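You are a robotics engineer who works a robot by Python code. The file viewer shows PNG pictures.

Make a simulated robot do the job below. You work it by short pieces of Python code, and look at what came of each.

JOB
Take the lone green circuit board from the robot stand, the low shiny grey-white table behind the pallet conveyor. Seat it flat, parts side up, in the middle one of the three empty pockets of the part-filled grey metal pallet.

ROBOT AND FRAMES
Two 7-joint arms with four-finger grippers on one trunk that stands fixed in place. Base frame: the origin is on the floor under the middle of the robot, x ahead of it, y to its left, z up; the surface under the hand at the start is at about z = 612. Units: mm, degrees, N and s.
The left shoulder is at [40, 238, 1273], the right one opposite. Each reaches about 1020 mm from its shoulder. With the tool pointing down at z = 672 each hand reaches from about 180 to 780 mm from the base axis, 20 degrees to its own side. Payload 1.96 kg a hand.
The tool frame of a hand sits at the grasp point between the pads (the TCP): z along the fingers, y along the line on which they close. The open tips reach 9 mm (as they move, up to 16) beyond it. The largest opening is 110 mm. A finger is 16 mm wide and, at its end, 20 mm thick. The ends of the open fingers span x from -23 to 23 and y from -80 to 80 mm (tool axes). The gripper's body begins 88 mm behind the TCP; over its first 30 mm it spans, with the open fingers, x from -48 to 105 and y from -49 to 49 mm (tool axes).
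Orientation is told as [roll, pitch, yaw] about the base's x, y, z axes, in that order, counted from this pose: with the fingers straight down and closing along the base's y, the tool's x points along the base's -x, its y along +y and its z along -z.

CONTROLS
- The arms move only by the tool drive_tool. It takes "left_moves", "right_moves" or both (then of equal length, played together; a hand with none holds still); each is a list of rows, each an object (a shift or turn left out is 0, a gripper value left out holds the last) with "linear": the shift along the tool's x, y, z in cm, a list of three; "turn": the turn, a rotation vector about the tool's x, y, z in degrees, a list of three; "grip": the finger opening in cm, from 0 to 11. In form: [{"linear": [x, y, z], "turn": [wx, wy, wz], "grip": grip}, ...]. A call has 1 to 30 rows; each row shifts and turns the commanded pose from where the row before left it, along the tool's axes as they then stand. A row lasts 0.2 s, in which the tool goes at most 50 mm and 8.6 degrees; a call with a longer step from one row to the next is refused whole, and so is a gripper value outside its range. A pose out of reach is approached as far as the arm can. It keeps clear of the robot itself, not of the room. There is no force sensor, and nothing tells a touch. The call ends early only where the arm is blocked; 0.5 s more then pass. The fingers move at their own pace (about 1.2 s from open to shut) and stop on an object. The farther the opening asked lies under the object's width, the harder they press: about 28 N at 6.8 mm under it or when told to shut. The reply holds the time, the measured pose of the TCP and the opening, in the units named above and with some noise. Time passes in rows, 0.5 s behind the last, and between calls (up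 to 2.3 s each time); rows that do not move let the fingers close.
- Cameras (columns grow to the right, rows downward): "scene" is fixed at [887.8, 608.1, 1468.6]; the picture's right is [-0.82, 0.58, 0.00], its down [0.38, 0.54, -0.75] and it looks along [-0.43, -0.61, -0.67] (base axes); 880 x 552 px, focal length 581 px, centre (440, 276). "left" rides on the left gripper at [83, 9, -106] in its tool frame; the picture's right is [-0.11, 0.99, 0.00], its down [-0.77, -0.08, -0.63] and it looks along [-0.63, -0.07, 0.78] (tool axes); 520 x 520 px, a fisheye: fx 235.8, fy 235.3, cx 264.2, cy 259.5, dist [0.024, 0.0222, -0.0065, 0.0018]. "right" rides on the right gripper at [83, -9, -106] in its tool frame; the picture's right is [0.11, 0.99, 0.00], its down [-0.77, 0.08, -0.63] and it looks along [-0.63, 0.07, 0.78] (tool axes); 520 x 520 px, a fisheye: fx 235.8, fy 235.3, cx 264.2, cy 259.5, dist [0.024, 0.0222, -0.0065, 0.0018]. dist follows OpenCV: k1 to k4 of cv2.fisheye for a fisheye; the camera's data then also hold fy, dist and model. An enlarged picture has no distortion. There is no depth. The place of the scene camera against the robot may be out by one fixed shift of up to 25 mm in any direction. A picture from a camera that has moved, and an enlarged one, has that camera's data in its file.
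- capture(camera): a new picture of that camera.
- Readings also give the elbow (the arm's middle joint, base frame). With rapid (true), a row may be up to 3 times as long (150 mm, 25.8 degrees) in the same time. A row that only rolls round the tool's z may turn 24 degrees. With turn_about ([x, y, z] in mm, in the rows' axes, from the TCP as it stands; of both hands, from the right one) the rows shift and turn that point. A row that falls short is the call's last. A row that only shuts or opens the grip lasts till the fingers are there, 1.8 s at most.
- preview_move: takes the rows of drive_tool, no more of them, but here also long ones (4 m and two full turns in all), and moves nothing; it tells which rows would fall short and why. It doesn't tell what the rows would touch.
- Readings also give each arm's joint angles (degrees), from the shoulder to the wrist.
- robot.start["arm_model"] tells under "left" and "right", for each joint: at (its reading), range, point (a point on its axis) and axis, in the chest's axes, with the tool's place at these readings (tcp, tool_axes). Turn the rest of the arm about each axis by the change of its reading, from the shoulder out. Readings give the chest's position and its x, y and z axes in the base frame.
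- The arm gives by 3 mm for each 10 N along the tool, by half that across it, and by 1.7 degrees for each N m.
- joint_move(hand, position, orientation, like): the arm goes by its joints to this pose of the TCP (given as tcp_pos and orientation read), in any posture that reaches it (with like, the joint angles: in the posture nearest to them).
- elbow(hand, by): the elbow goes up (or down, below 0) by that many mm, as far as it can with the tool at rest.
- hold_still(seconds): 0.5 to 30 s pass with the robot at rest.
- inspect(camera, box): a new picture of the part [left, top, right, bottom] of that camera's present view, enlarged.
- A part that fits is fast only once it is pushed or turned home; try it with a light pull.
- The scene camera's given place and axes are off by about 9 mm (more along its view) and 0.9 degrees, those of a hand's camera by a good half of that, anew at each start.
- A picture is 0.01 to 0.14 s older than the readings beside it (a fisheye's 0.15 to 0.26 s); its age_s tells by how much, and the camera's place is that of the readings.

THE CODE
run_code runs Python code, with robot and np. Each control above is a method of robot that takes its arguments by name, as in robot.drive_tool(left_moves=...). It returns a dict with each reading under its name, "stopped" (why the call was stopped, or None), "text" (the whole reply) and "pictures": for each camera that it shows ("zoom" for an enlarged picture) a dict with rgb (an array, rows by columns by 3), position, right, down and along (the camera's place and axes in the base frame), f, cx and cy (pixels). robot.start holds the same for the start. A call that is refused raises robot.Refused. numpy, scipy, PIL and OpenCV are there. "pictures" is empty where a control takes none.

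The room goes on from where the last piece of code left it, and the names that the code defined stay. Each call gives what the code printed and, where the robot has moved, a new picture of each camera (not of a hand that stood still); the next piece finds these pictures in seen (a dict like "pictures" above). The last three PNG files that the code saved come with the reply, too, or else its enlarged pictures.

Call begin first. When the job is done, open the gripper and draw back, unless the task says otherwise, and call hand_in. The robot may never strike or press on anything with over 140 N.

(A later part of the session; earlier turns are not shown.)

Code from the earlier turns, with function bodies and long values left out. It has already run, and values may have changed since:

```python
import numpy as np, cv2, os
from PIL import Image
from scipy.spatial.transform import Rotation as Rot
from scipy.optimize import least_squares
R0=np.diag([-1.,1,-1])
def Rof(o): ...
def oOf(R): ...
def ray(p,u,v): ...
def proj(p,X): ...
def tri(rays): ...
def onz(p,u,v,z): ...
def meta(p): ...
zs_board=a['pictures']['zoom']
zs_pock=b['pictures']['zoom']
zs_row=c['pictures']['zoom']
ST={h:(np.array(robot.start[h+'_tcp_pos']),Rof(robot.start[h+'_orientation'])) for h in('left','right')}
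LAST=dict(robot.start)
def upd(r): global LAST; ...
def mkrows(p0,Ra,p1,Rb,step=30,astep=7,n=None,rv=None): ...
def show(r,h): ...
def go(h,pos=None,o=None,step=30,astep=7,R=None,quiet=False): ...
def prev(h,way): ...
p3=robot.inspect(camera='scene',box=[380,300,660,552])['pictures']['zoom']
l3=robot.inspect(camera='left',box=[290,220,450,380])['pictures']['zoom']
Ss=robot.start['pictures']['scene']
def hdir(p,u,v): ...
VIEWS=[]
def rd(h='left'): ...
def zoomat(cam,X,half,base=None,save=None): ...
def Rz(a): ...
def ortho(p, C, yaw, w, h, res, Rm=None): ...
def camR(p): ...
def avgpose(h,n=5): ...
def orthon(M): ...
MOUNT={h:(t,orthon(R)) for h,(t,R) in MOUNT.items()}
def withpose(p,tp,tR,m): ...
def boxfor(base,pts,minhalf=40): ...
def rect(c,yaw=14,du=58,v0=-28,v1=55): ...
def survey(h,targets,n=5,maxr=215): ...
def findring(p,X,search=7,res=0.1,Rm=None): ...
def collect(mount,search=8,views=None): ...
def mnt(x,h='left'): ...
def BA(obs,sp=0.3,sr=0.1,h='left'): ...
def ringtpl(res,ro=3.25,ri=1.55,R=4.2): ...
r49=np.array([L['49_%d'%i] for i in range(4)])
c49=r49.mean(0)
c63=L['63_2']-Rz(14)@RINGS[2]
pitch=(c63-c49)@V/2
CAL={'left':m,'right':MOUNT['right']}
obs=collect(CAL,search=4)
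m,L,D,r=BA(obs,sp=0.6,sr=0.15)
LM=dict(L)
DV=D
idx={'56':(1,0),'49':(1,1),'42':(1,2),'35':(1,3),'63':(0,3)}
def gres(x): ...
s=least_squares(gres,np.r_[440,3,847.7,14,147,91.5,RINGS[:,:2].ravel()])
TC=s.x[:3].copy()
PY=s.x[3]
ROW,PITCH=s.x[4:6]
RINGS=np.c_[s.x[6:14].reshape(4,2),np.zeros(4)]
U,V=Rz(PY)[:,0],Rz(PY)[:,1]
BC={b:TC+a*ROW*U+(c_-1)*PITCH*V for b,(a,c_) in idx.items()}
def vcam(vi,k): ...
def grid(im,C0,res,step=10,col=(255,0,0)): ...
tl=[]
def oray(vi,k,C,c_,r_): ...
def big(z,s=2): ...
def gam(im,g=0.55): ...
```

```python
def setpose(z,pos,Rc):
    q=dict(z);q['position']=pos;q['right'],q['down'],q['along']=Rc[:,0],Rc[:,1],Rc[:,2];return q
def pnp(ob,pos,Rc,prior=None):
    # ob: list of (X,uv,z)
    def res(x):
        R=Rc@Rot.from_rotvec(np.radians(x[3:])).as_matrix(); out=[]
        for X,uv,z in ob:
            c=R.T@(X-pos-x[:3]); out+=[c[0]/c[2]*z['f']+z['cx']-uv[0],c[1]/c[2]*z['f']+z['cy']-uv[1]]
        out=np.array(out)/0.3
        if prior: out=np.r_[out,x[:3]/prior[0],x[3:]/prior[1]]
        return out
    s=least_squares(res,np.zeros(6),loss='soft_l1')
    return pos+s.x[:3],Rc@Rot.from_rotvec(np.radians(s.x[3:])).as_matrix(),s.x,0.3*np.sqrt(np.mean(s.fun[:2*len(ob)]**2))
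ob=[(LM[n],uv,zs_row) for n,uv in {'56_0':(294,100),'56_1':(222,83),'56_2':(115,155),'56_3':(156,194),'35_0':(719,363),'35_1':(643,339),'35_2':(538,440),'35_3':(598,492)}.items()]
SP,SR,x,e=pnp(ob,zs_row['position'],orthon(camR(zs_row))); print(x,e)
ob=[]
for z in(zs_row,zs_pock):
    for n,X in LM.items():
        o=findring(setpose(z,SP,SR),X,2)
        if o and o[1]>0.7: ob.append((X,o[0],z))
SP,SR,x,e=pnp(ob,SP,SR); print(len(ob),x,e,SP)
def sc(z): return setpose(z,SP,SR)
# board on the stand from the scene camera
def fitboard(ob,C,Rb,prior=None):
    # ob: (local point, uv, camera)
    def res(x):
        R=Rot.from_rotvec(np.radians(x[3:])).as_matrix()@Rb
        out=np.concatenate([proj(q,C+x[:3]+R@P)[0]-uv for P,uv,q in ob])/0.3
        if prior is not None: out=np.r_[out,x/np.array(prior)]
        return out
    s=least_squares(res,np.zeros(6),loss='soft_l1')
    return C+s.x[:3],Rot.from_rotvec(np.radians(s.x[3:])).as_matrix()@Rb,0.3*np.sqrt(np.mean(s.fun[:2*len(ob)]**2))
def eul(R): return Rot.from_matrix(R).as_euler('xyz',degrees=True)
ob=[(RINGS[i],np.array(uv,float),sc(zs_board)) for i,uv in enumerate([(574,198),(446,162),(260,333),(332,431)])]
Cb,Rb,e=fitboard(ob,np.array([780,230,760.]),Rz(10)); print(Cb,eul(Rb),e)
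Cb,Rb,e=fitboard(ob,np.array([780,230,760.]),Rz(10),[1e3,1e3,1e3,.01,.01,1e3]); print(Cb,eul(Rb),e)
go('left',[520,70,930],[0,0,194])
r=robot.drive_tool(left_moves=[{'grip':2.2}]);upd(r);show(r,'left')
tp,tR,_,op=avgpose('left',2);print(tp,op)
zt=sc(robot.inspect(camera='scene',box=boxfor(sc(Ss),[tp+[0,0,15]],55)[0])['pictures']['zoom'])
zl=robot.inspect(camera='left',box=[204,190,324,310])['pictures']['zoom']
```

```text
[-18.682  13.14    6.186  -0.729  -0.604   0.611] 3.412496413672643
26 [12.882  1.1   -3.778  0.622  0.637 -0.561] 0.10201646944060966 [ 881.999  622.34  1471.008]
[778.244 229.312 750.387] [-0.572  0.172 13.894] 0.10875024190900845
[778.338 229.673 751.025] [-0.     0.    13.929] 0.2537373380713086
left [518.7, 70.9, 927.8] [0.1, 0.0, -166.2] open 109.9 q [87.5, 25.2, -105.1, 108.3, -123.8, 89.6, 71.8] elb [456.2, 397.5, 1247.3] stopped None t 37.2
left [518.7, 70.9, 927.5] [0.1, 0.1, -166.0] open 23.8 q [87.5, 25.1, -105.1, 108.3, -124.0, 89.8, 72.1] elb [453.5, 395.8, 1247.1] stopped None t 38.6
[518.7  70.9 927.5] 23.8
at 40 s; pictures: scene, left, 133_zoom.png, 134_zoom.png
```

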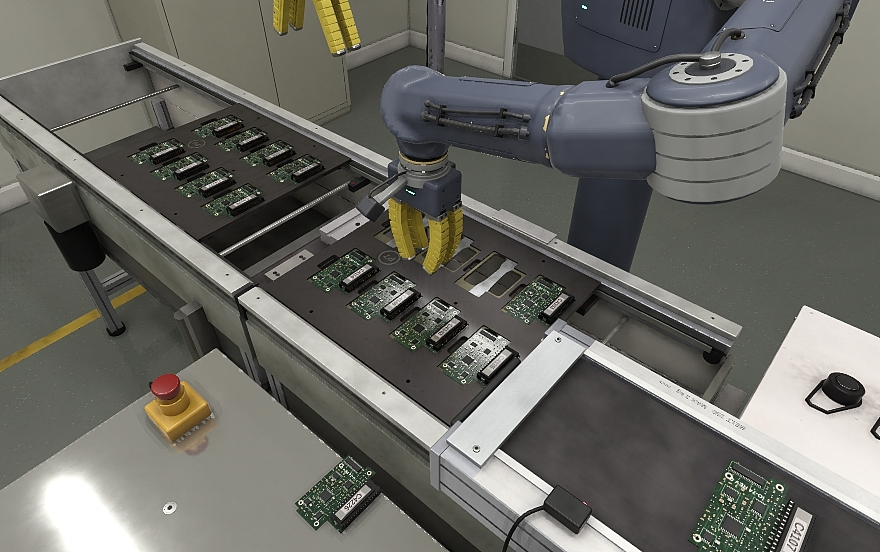

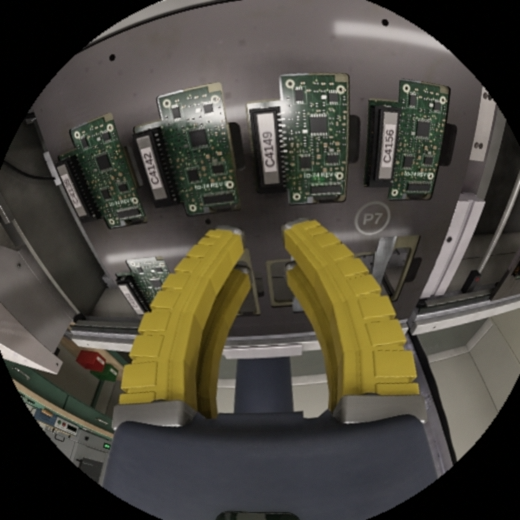

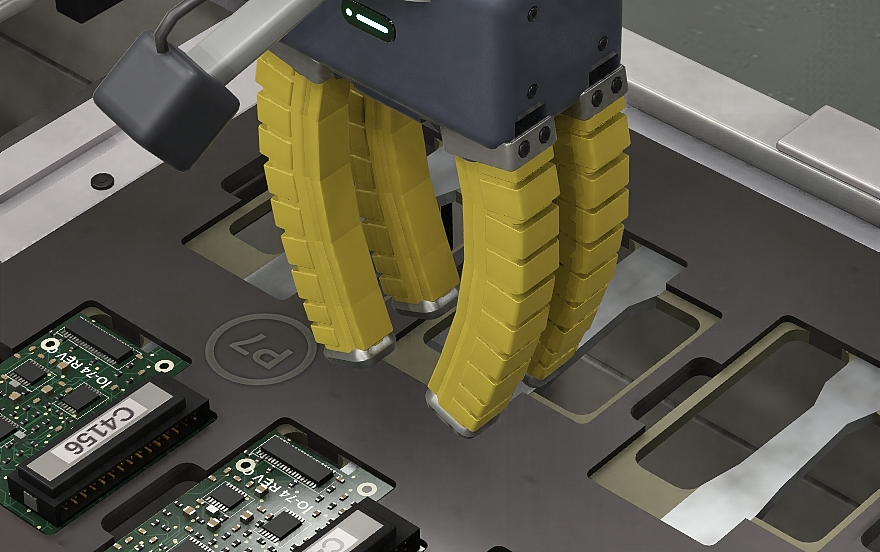

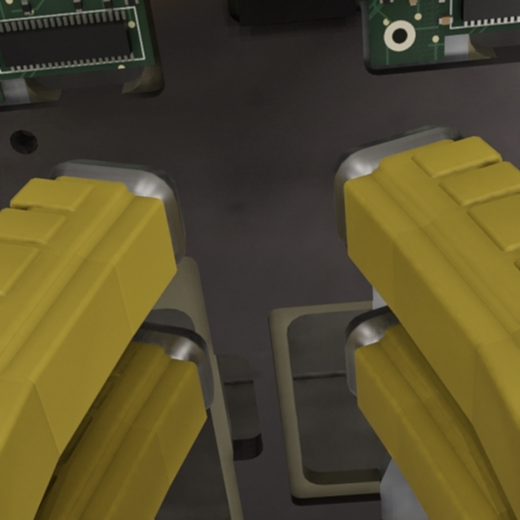

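```python
P=np.array([570,130,990.]); xx=SP-P; xx/=np.linalg.norm(xx)
zz=np.array([0,0,-1.]); zz=zz-xx*(xx@zz); zz/=np.linalg.norm(zz)
Rt=np.c_[xx,np.cross(zz,xx),zz]; print(oOf(Rt))
r=prev('left',[([540,100,990],[0,0,194]),(P,oOf(Rt))])
if 'every row' in r['text']:
    go('left',[540,100,990],[0,0,194]); go('left',P,R=Rt)
    tp,tR,_,op=avgpose('left',2)
    PROF={}
    def profile():
        tp,tR,_,op=avgpose('left',2)
        z=sc(robot.inspect(camera='scene',box=boxfor(sc(Ss),[tp-10*tR[:,2]],62)[0])['pictures']['zoom'])
        Rm=np.c_[tR[:,2],tR[:,1],tR[:,0]]
        im,f=ortho(z,tp+23*tR[:,0]-10*tR[:,2],0,130,70,0.1,Rm)
        im=grid(im,(-10,0),0.1,5); cv2.putText(im,'open %.1f'%op,(600,60),0,1,(255,255,255),2)
        PROF[round(op)]=(z,tp,tR); return im
    ims=[profile()]
    r=robot.drive_tool(left_moves=[{'grip':1.4}]);upd(r); ims.append(profile())
    Image.fromarray(np.vstack(ims)).save('t.png'); ims=[]
    for g in(3.4,6.6):
        r=robot.drive_tool(left_moves=[{'grip':g}]);upd(r); ims.append(profile())
    Image.fromarray(np.vstack(ims)).save('t2.png')
```

```text
[   0.      39.531 -122.363]
every row is in reach
left [539.5, 100.5, 992.3] [-0.2, -0.2, -165.8] open 23.8 q [93.8, 28.7, -103.3, 107.9, -118.3, 93.5, 65.0] elb [443.1, 424.0, 1290.8] stopped None t 40.8
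left [571.6, 128.2, 987.9] [0.1, 39.8, -122.4] open 23.8 q [99.9, 12.5, -120.2, 108.2, -147.6, 118.2, 114.5] elb [471.0, 305.1, 1329.9] stopped None t 43.0
at 50 s; pictures: scene, left, t.png, t2.png
```

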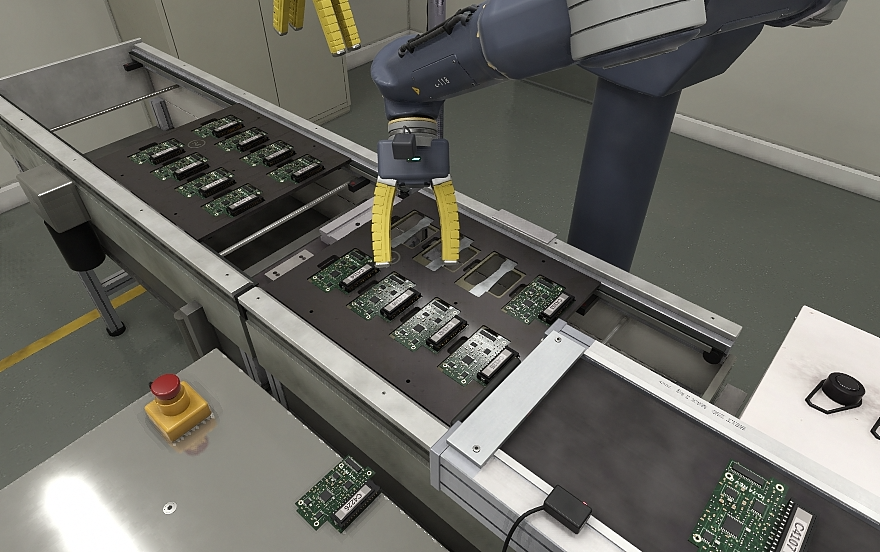

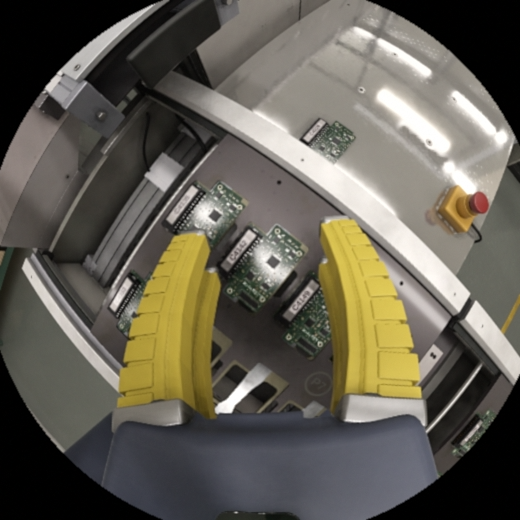

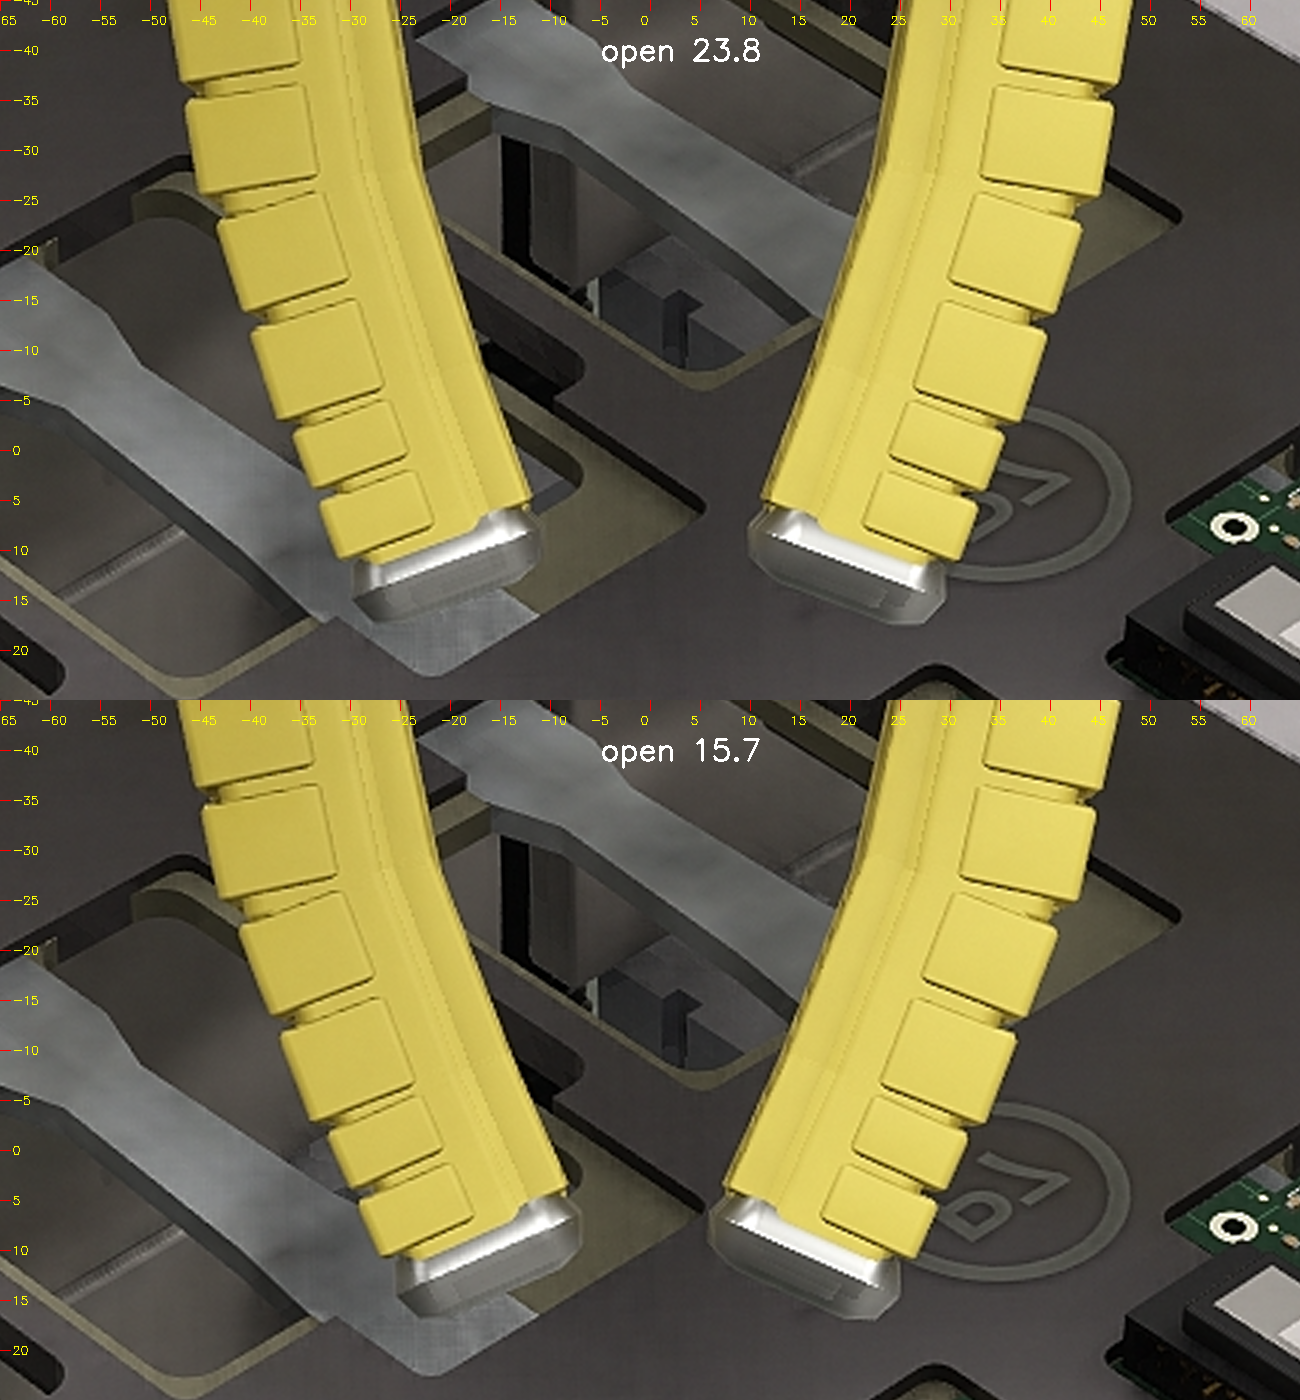

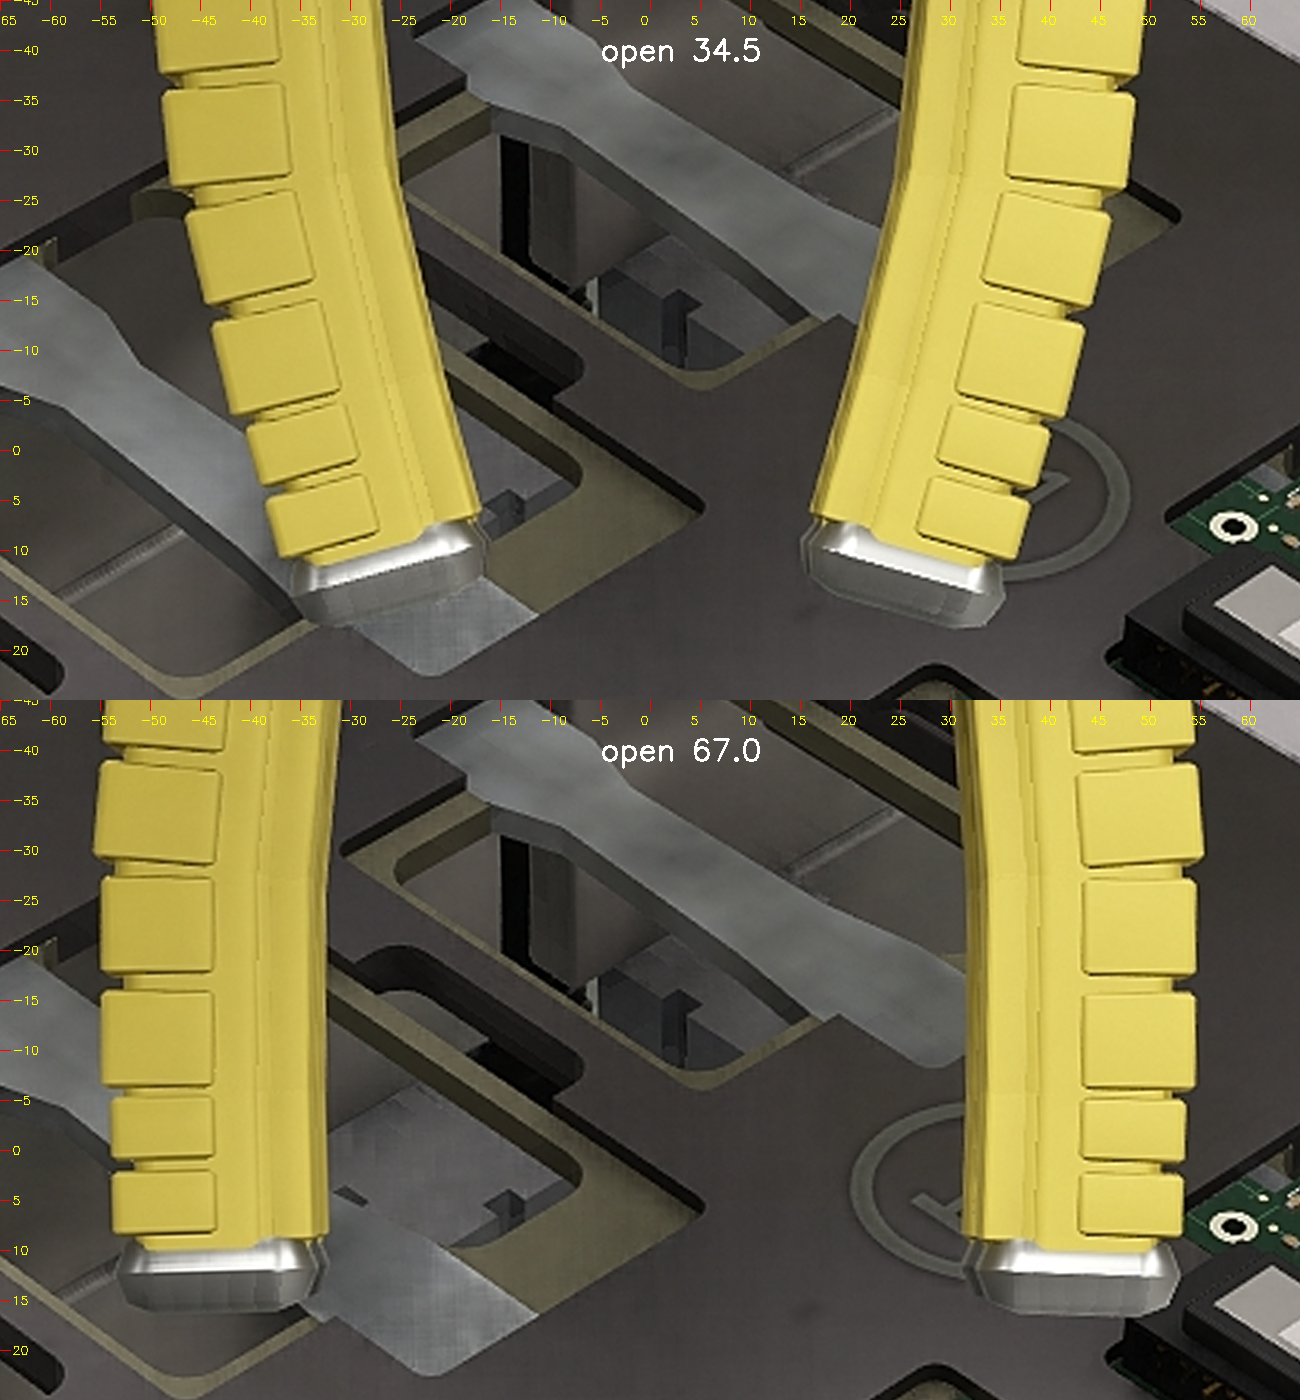

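```python
def tool_from_cam(pos,Rc,h='left'):
    m=CAL[h]; tR=Rc@m[1].T; return pos-tR@m[0],tR
def shoot(h,base,pts,minhalf=40):
    box,c=boxfor(base,pts,minhalf)
    if np.hypot(c[0]-264,c[1]-260)>225 or c[1]>390: return None
    try: return robot.inspect(camera=h,box=box)['pictures']['zoom']
    except robot.Refused as e: return None
def locate(h='left',boards=('56','49','42','35','63'),search=4,thr=0.75,verbose=True):
    tp,tR,_,op=avgpose(h,1)
    base=withpose(robot.capture(camera=h)['pictures'][h],tp,tR,CAL[h])
    zs=[z for z in (shoot(h,base,rect(BC[b],v1=28)) for b in boards) if z is not None]
    pos,Rc=base['position'],camR(base)
    for it,sr in enumerate((search,1.5)):
        ob=[]
        for n,X in LM.items():
            best=None
            for z in zs:
                o=findring(setpose(z,pos,Rc),X,sr)
                if o and o[1]>thr and(best is None or z['f']>best[2]['f']): best=(X,o[0],z)
            if best: ob.append(best)
        if len(ob)<4: print('few rings',len(ob)); return tp,tR,base,zs
        pos,Rc,x,e=pnp(ob,pos,Rc,prior=(5,1))
    vp,vR=tool_from_cam(pos,Rc,h)
    if verbose: print('rings',len(ob),'rms',round(e,3),'seen-read',vp-tp,np.degrees(Rot.from_matrix(vR@tR.T).as_rotvec()))
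    return vp,vR,setpose(base,pos,Rc),[setpose(z,pos,Rc) for z in zs]
vp,vR,base,zs=locate()
z=sc(robot.inspect(camera='scene',box=boxfor(sc(Ss),[vp-10*vR[:,2]],62)[0])['pictures']['zoom'])
im,f=ortho(z,vp+20*vR[:,0]+5*vR[:,2],0,130,40,0.1,np.c_[vR[:,2],vR[:,1],vR[:,0]]); im=grid(im,(5,0),0.1,5)
tipsL=[setpose(shoot('left',base,[vp+vR@np.array([5,s_*40,10])],45),base['position'],camR(base)) for s_ in(-1,1)]
ims=[]
for q,s_ in zip(tipsL,(-1,1)):
    a_,f=ortho(q,vp+23*vR[:,0]+5*vR[:,2]+s_*32.5*vR[:,1],0,65,40,0.1,np.c_[vR[:,2],vR[:,1],vR[:,0]]); ims.append(grid(a_,(5,s_*32.5),0.1,5))
Image.fromarray(np.vstack([im,np.hstack(ims)])).save('t.png')
Image.fromarray(np.hstack([big(q,1) for q in tipsL])).save('t2.png')
```

```text
rings 9 rms 0.098 seen-read [-0.96  -1.17   0.097] [0.177 0.029 0.186]
at 51 s; pictures: scene, t.png, t2.png
```

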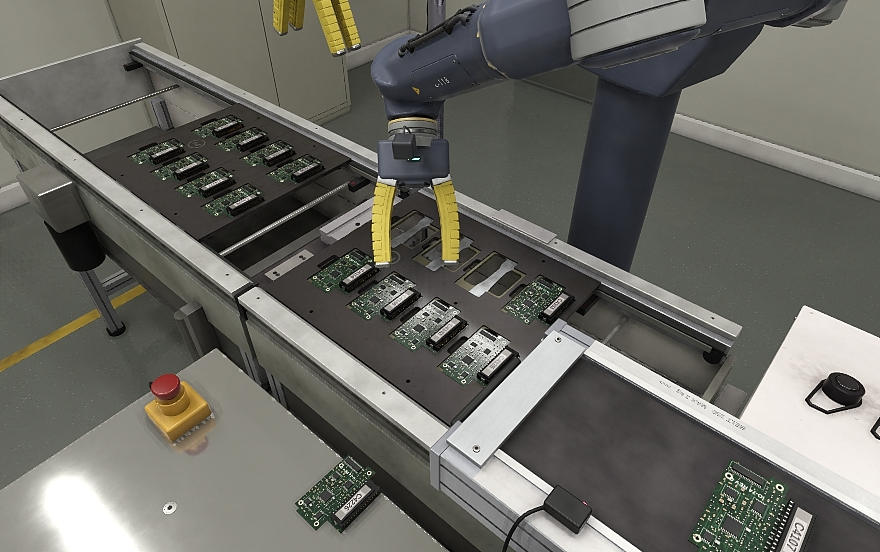

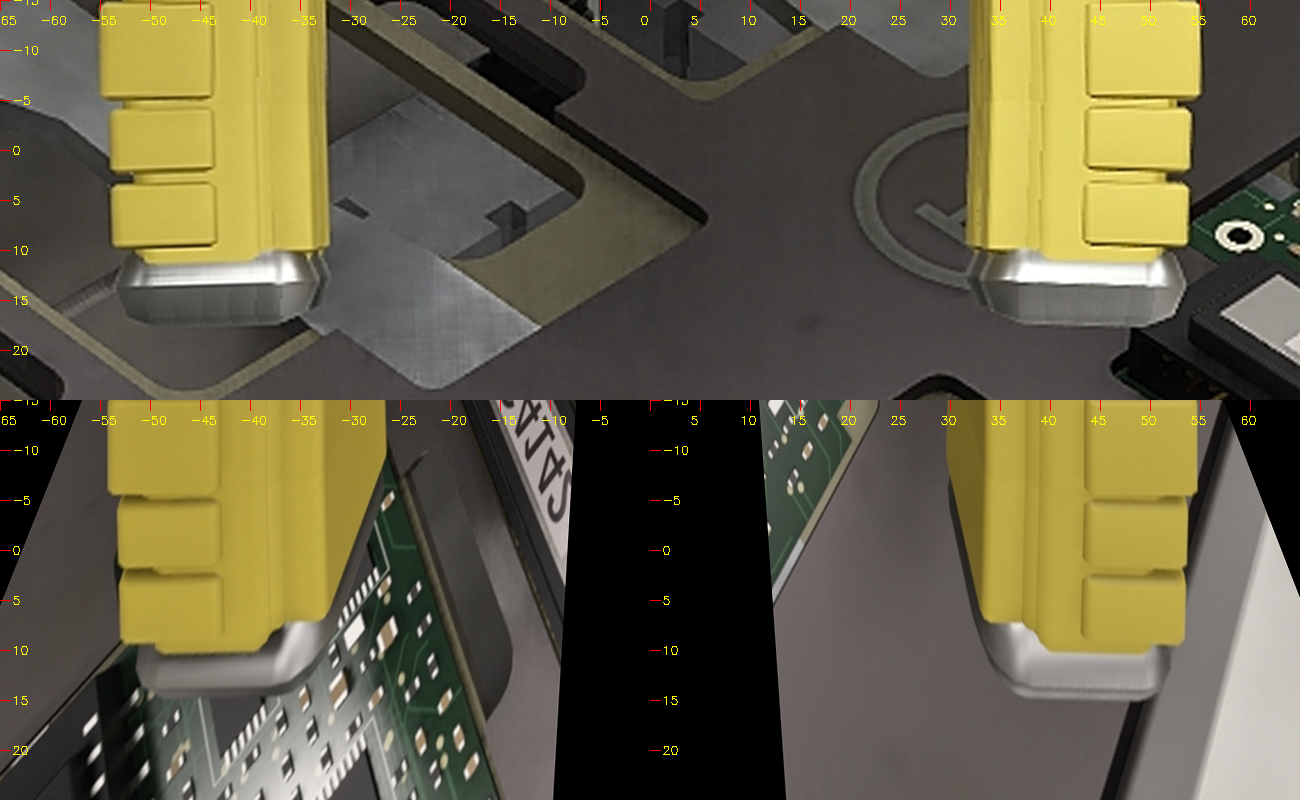

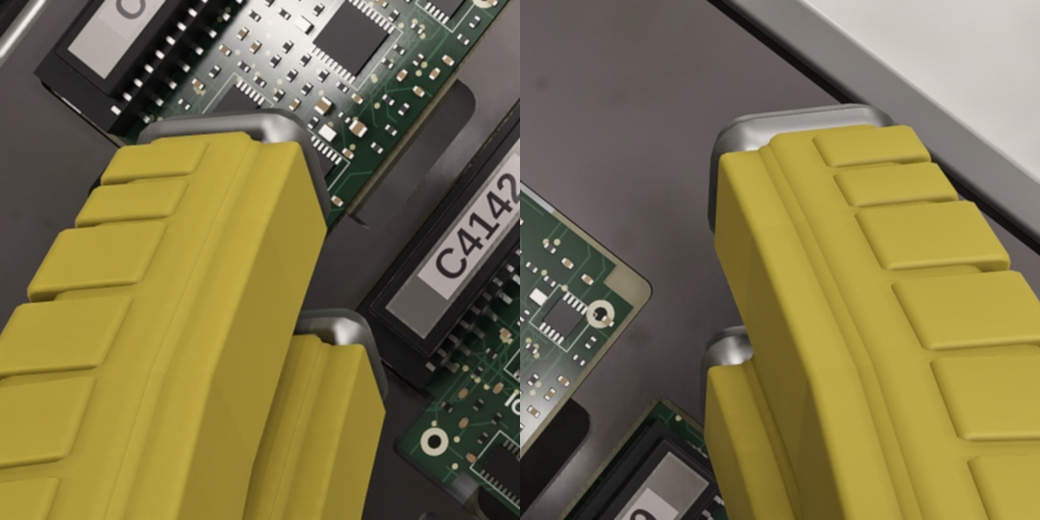

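```python
TIP=17.4
l3c=withpose(l3,np.array(robot.start['left_tcp_pos']),Rof(robot.start['left_orientation']),CAL['left'])
for nm,a_,b_ in(('screw near',(523,86),(114,225)),('screw far',(343,325),(121,382)),('bar1',(436,130),(42,187)),('bar2',(292,268),(55,345))):
    X,e=tri([ray(sc(p3),*a_),ray(l3c,*b_)]); print(nm,X,(X-Cb)@Rz(14),np.round(e,1))
r=robot.drive_tool(left_moves=[{'grip':8.0}]);upd(r)
r=prev('left',[([560,100,1000],[0,0,194]),([560,100,1000],[0,0,104]),([745,240,930],[0,0,104]),([763,265,860],[0,0,104]),([763,265,768],[0,0,104])])
go('left',[560,100,1000],[0,0,194]); go('left',[580,100,1000],[0,0,104])
go('left',[700,170,980],[0,0,104]);
```

```text
screw near [ 546.8    361.386 1017.596] [-192.795  183.815  266.571] [1. 1.]
screw far [ 695.375  413.725 1017.824] [-35.972 198.655 266.799] [1.3 1.3]
bar1 [570.171 336.035 974.383] [-176.252  153.563  223.358] [4.3 4.3]
bar2 [688.525 370.994 999.013] [-52.956 158.852 247.988] [1.9 1.9]
every row is in reach
left [559.7, 99.3, 1003.0] [0.1, -0.1, -165.9] open 80.6 q [95.0, 28.0, -103.6, 104.4, -116.2, 93.1, 61.9] elb [444.5, 417.6, 1300.7] stopped None t 53.5
left [580.7, 100.4, 999.8] [-0.1, 0.2, 104.1] open 80.6 q [100.4, 25.5, -112.3, 100.3, -107.8, 84.0, -28.3] elb [447.5, 404.3, 1335.6] stopped None t 56.6
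left [700.8, 171.5, 978.1] [0.0, -0.1, 104.2] open 80.6 q [97.0, 24.0, -114.3, 74.6, -102.1, 84.8, -53.2] elb [455.9, 390.5, 1310.6] stopped None t 58.0
at 58 s; pictures: scene, left
```

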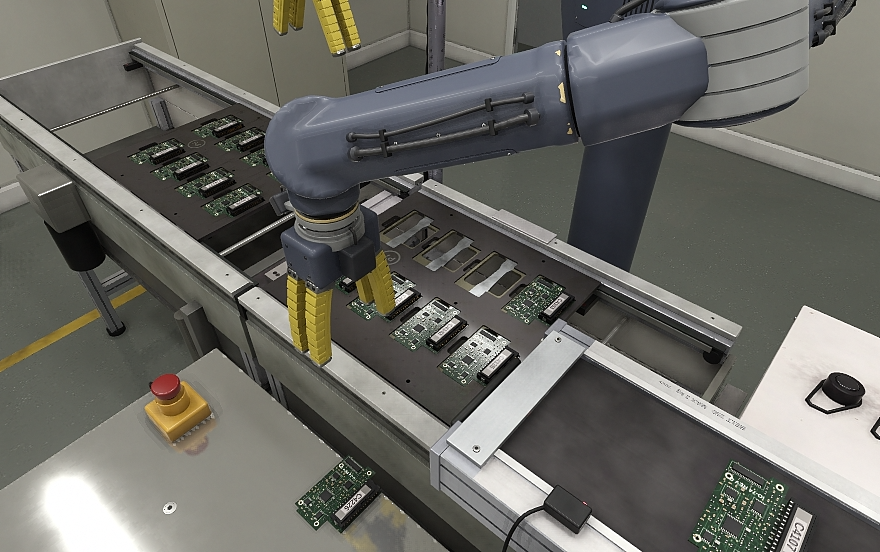

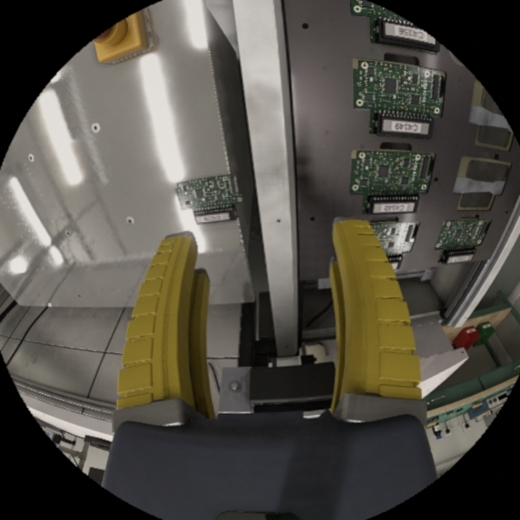

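```python
def seeboard(qs,C,Rb,search=4,thr=0.72,prior=None,verbose=True):
    for sr in(search,1.2):
        ob=[]
        for q in qs:
            for i in range(4):
                o=findring(q,C+Rb@RINGS[i],sr,Rm=Rb)
                if o and o[1]>thr: ob.append((RINGS[i],o[0],q))
        if len(ob)<3: print('few board rings',len(ob)); return C,Rb,ob
        C,Rb,e=fitboard(ob,C,Rb,prior)
    if verbose: print('board',C,eul(Rb),'rms',round(e,3),len(ob))
    return C,Rb,ob
vp,vR,base,zs=locate()
zb1=setpose(shoot('left',base,rect(Cb)),base['position'],camR(base))
C1,Rb1,ob=seeboard([zb1],Cb,Rb)
C2,Rb2,ob=seeboard([zb1,sc(zs_board)],Cb,Rb)
ze=setpose(robot.inspect(camera='left',box=[200,290,360,420])['pictures']['zoom'],base['position'],camR(base))
for nm,(u,v),zz in(('rail outer',(268,230),858),('rail inner',(294,230),858),('table edge',(240,240),749)):
    print(nm,(onz(base,u,v,zz)-C2)@Rz(14))
Image.fromarray(np.hstack([big(zb1,2)[260:780],gam(big(ze,1))])).save('t.png')
```

```text
rings 15 rms 0.166 seen-read [-0.764  1.196  0.351] [ 0.041  0.059 -0.04 ]
board [778.429 229.392 750.818] [ 0.029  0.103 13.945] rms 0.056 4
board [778.431 229.444 750.712] [-0.     0.08  13.929] rms 0.073 8
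rail outer [-88.323  12.625 107.288]
rail inner [-117.492   15.519  107.288]
table edge [-33.833  95.451  -1.712]
at 58 s; pictures: scene, t.png
```

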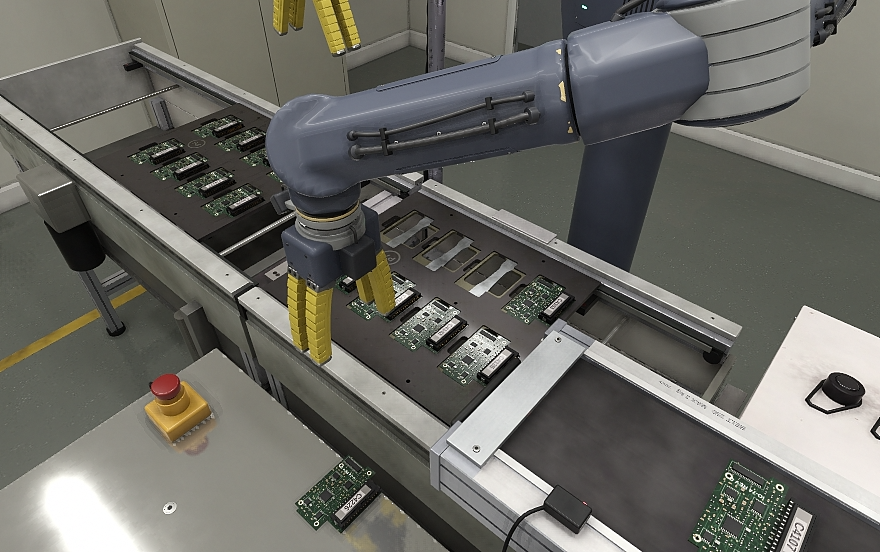

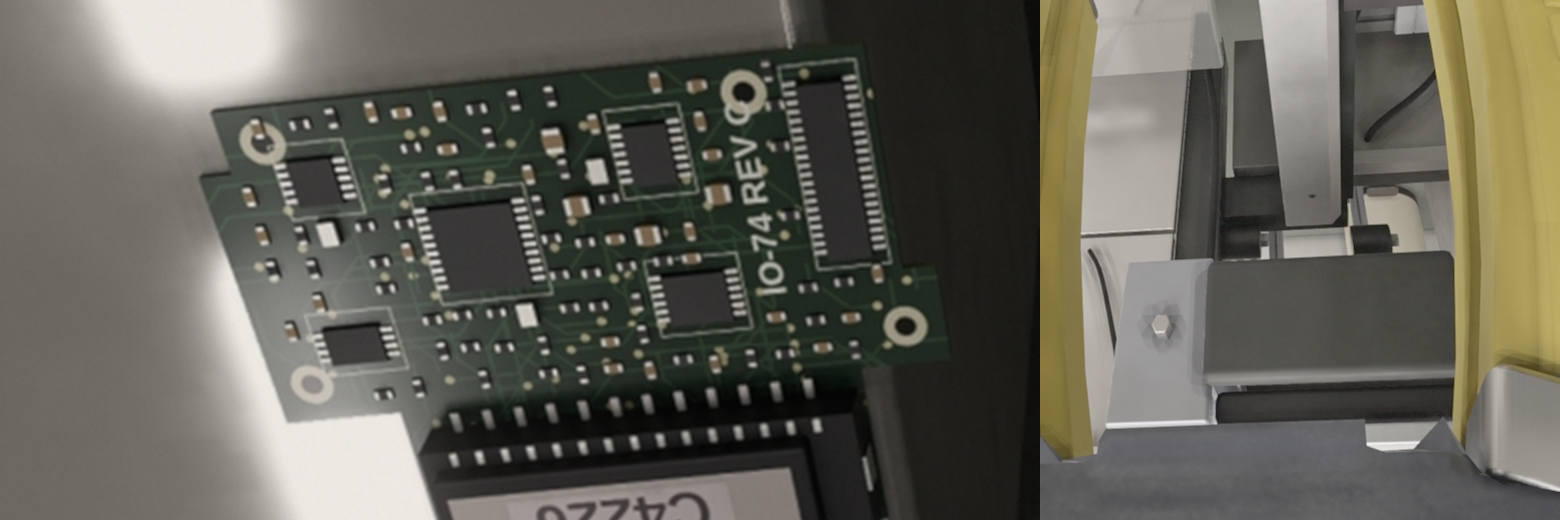

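```python
Cb,Rb=C2,Rz(13.93)
GL=np.array([-6.4,38.5,1.3+TIP])   # TCP in the board's frame at the grasp
G=Cb+Rb@GL; print(G)
def clear():
    e=np.array(LAST['left_elbow']); w=ST['left'][0]-228*ST['left'][1][:,2]
    pts=(np.linspace(e,w,30)-Cb)@Rz(14)+[0,0,Cb[2]]
    lo=np.array([-255,150,800]);hi=np.array([0,900,1020])
    d=np.linalg.norm(pts-np.clip(pts,lo,hi),axis=1); print('forearm axis to belt',d.min().round(),'elbow',d[0].round())
go('left',[755,240,960],[0,0,103.9]); clear()
go('left',[G[0],G[1],900],[0,0,103.9]); clear()
r=robot.elbow(hand='left',by=80); upd(r); show(r,'left'); clear()
go('left',[G[0],G[1],840],[0,0,103.9],step=20); clear()
```

```text
[762.95  265.271 769.412]
left [754.4, 238.8, 959.3] [0.2, 0.0, 103.7] open 80.6 q [93.5, 23.2, -115.0, 58.1, -98.9, 85.7, -69.6] elb [458.3, 386.2, 1283.4] stopped None t 59.5
forearm axis to belt 208.0 elbow 264.0
left [761.3, 265.0, 899.8] [0.1, -0.1, 103.7] open 80.6 q [87.8, 22.7, -114.6, 51.5, -98.6, 81.9, -73.3] elb [461.0, 381.2, 1243.1] stopped None t 60.5
forearm axis to belt 151.0 elbow 224.0
left [761.7, 265.1, 899.7] [0.1, -0.1, 104.2] open 80.6 q [96.9, 15.6, -144.9, 51.7, -63.9, 66.4, -75.2] elb [471.7, 340.3, 1297.4] stopped None t 61.9
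forearm axis to belt 155.0 elbow 278.0
left [763.4, 265.1, 842.5] [0.0, -0.2, 103.7] open 80.6 q [88.2, 16.3, -135.4, 45.4, -74.0, 68.0, -75.4] elb [470.9, 341.0, 1235.6] stopped None t 63.0
forearm axis to belt 118.0 elbow 216.0
at 63 s; pictures: scene, left
```

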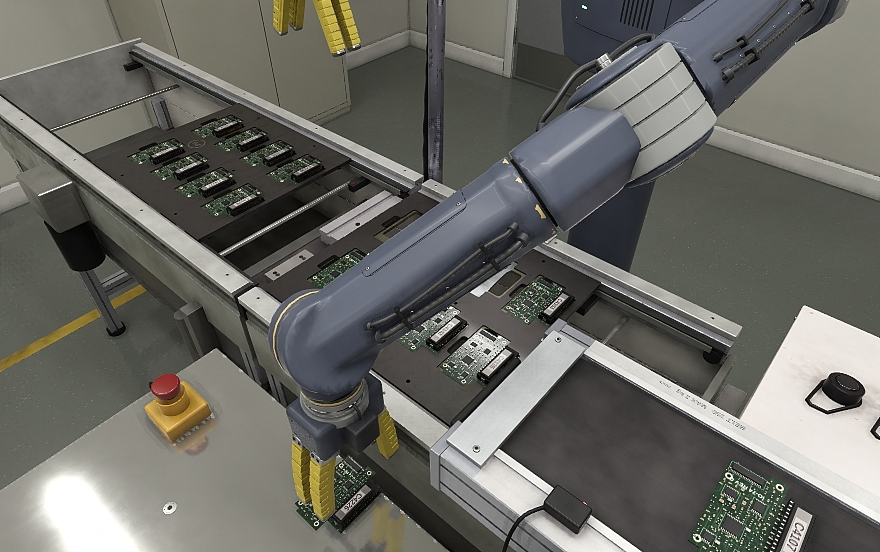

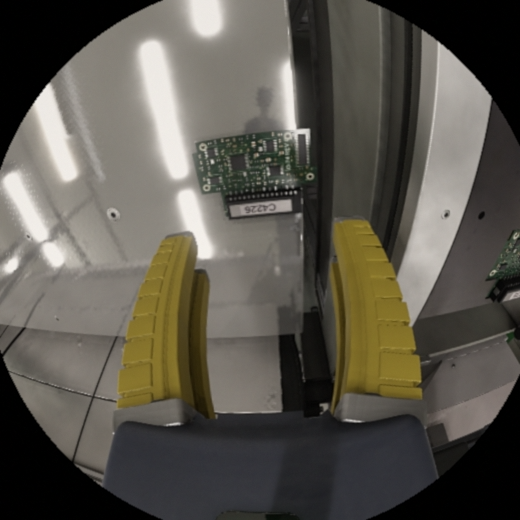

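```python
vias=[(986,521),(963,615),(963,633),(1082,476),(1080,313),(1125,231),(1194,98),(1221,139),(1207,470),(1226,496),(1239,517),(1280,581),(1263,674),(1098,856),(1157,443),(1111,503),(1252,437),(1239,247),(1258,247),(1290,249)]
VIA=np.array([[(r_-499.5)*.125,(c_-1199.5)*.125+12,0] for c_,r_ in vias])
def finddot(p,X,Rm,search=0.7,res=0.05):
    px=proj(p,X)[0]; H,W=p['rgb'].shape[:2]
    if not(10<px[0]<W-10 and 10<px[1]<H-10): return None
    n=22; y,x=np.mgrid[-n:n+1,-n:n+1]*res; r=np.hypot(x,y); t=np.clip((0.65-r)/0.3+.5,0,1).astype(np.float32); m=(r<1.08).astype(np.float32)
    w=2*(search+n*res)+res
    im,f=ortho(p,X,0,w,w,res,Rm); g=im[:,:,0].astype(np.float32)
    s=cv2.matchTemplate(g,t,cv2.TM_CCOEFF_NORMED,mask=m); s[~np.isfinite(s)]=0; s[s>1.01]=0
    _,mx,_,(c,r)=cv2.minMaxLoc(s)
    if c in(0,s.shape[1]-1) or r in(0,s.shape[0]-1): return None
    Y=f(c+n,r+n); return proj(p,Y)[0],mx,Y
def boardshots(base,C,R):
    out=[]
    for u0 in(-25,25):
        z=shoot('left',base,np.array([C+R@np.array([u0+a,b,0]) for a in(-27,27) for b in(-25,25)]))
        if z is not None: out.append(setpose(z,base['position'],camR(base)))
    return out
tp,tR,_,op=avgpose('left',1)
base=withpose(robot.capture(camera='left')['pictures']['left'],tp,tR,CAL['left'])
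qs=boardshots(base,Cb,Rb)
C3,Rb3,ob=seeboard(qs,Cb,Rb)
acc=[[] for _ in VIA]
for q,C_,R_ in [(q,C3,Rb3) for q in qs]+[(zb1,C2,Rb2)]+[(vcam(vi,k),BC[k],Rz(PY)) for vi,k in((3,'49'),(9,'49'),(9,'42'),(7,'63'),(3,'42'))]:
    for i,P in enumerate(VIA):
        o=finddot(q,C_+R_@P,R_)
        if o and o[1]>0.85: acc[i].append((o[2]-C_)@R_)
for i,a_ in enumerate(acc): print(i,len(a_),np.mean(a_,0)-VIA[i] if a_ else None,np.std(a_,0) if a_ else None)
Image.fromarray(np.hstack([q['rgb'] for q in qs])).save('t.png')
```

```text
board [779.673 229.183 751.578] [ 0.073  0.229 13.912] rms 0.056 4
0 8 [-0.019 -0.025 -0.   ] [0.024 0.043 0.   ]
1 7 [-0.043 -0.093 -0.   ] [0.017 0.042 0.   ]
2 7 [-0.014  0.086  0.   ] [0.023 0.035 0.   ]
3 7 [-0.143  0.029 -0.   ] [0.017 0.059 0.   ]
4 6 [-0.     0.017 -0.   ] [0.029 0.037 0.   ]
5 7 [ 0.043 -0.086 -0.   ] [0.032 0.044 0.   ]
6 4 [ 0.012 -0.062 -0.   ] [0.022 0.041 0.   ]
7 4 [-0.062  0.062 -0.   ] [0.041 0.041 0.   ]
8 8 [ 0.112 -0.     0.   ] [0.022 0.056 0.   ]
9 8 [-0.044 -0.056 -0.   ] [0.03  0.058 0.   ]
10 8 [-0.088 -0.019  0.   ] [0.022 0.05  0.   ]
11 8 [ 0.025 -0.062  0.   ] [0.025 0.06  0.   ]
12 7 [-0.064 -0.107  0.   ] [0.023 0.049 0.   ]
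13 7 [ 0.007  0.071 -0.   ] [0.032 0.036 0.   ]
14 8 [-0.006 -0.119 -0.   ] [0.03  0.043 0.   ]
15 8 [0.025 0.025 0.   ] [0.025 0.043 0.   ]
16 8 [-0.038  0.081  0.   ] [0.022 0.05  0.   ]
17 7 [-0.036 -0.014  0.   ] [0.023 0.035 0.   ]
18 3 [-0.1  0.1 -0. ] [0.041 0.041 0.   ]
19 7 [-0.    -0.071 -0.   ] [0.038 0.052 0.   ]
at 63 s; pictures: scene, t.png
```

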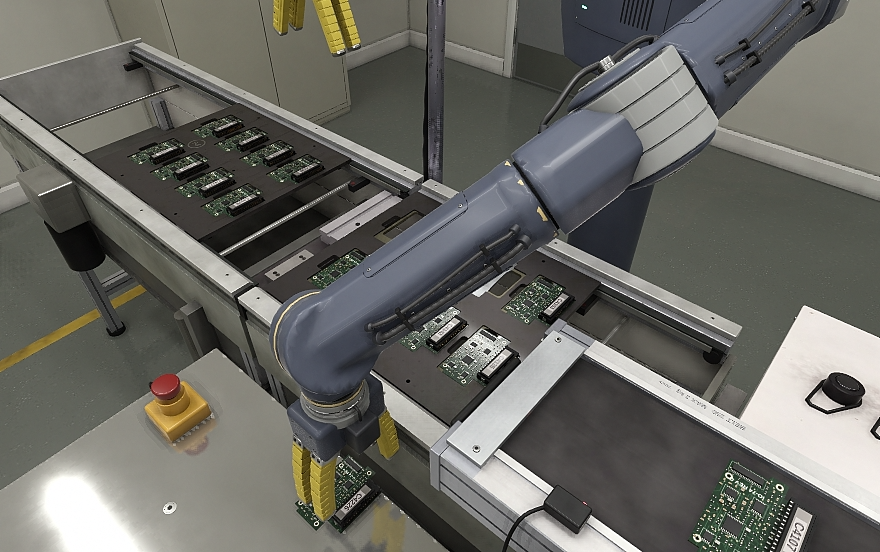

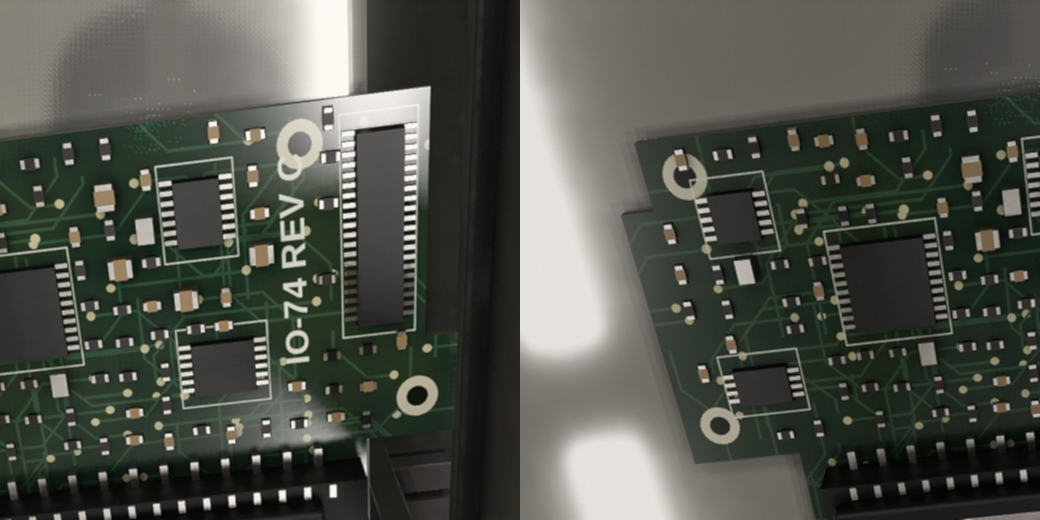

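```python
VIA=np.array([np.mean(a_,0) for a_ in acc]); VIA[:,2]=0
def trackboard(qs,C,R,search=4):
    ob=[]
    for q in qs:
        for i in range(4):
            o=findring(q,C+R@RINGS[i],search,Rm=R)
            if o and o[1]>0.74: ob.append((RINGS[i],o[0],q))
    if len(ob)>=2: C,R,e=fitboard(ob,C,R,[5,5,3,1.5,1.5,2])
    else: print('few rings',len(ob))
    for sr in(1.0,0.5):
        ob=[]
        for q in qs:
            for i in range(4):
                o=findring(q,C+R@RINGS[i],1.2,Rm=R)
                if o and o[1]>0.78: ob.append((RINGS[i],o[0],q))
            for P in VIA:
                o=finddot(q,C+R@P,R,sr)
                if o and o[1]>0.85: ob.append((P,o[0],q))
        if len(ob)<5: print('lost',len(ob)); return C,R,99,len(ob)
        C,R,e=fitboard(ob,C,R)
    return C,R,e,len(ob)
RG=Rz(90)@R0    # tool axes in the board's frame at the grasp
def rel(C,R):
    tp,tR,_,op=avgpose('left',1)
    base=withpose(robot.capture(camera='left')['pictures']['left'],tp,tR,CAL['left'])
    global QS; QS=boardshots(base,C,R)
    C,R,e,n=trackboard(QS,C,R)
    pl=R.T@(tp-C); rv=np.degrees(Rot.from_matrix(R.T@tR@RG.T).as_rotvec())
    print('TCP in board',pl.round(2),'tilt',rv.round(2),'rms %.2f n %d open %.1f'%(e,n,op),'read',tp)
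    return C,R,pl,rv
def nudge(dp=(0,0,0),dr=(0,0,0),step=10,h='left',quiet=True):
    p0,Ra=ST[h]
    return go(h,p0+np.array(dp,float),R=Rot.from_rotvec(np.radians(dr)).as_matrix()@Ra,step=step,astep=3,quiet=quiet)
C,R,pl,rv=rel(C3,Rb3)
nudge(R@(GL+[0,0,40]-pl),-R@rv); clear()
C,R,pl,rv=rel(C,R)
nudge(R@(GL+[0,0,18]-pl),-R@rv,quiet=False); clear()
C,R,pl,rv=rel(C,R)
```

```text
TCP in board [-7.12 39.26 90.76] tilt [-0.03  0.13 -0.22] rms 0.19 n 31 open 80.6 read [763.3 265.  842.3]
forearm axis to belt 97.0 elbow 178.0
TCP in board [-5.03 36.95 59.38] tilt [-0.    0.09 -0.24] rms 0.23 n 28 open 80.6 read [765.5 264.4 810.1]
left [762.1, 268.1, 786.8] [-0.1, 0.0, 104.1] open 80.6 q [79.2, 15.6, -123.9, 36.7, -84.8, 70.7, -77.8] elb [461.4, 334.3, 1173.9] stopped None t 66.7
forearm axis to belt 79.0 elbow 156.0
few rings 1
TCP in board [-7.33 40.38 36.98] tilt [ 0.2  -0.11  0.24] rms 0.13 n 28 open 80.6 read [762.2 267.8 787.2]
at 67 s; pictures: scene, left, 201_zoom.png, 205_zoom.png, 206_zoom.png
```

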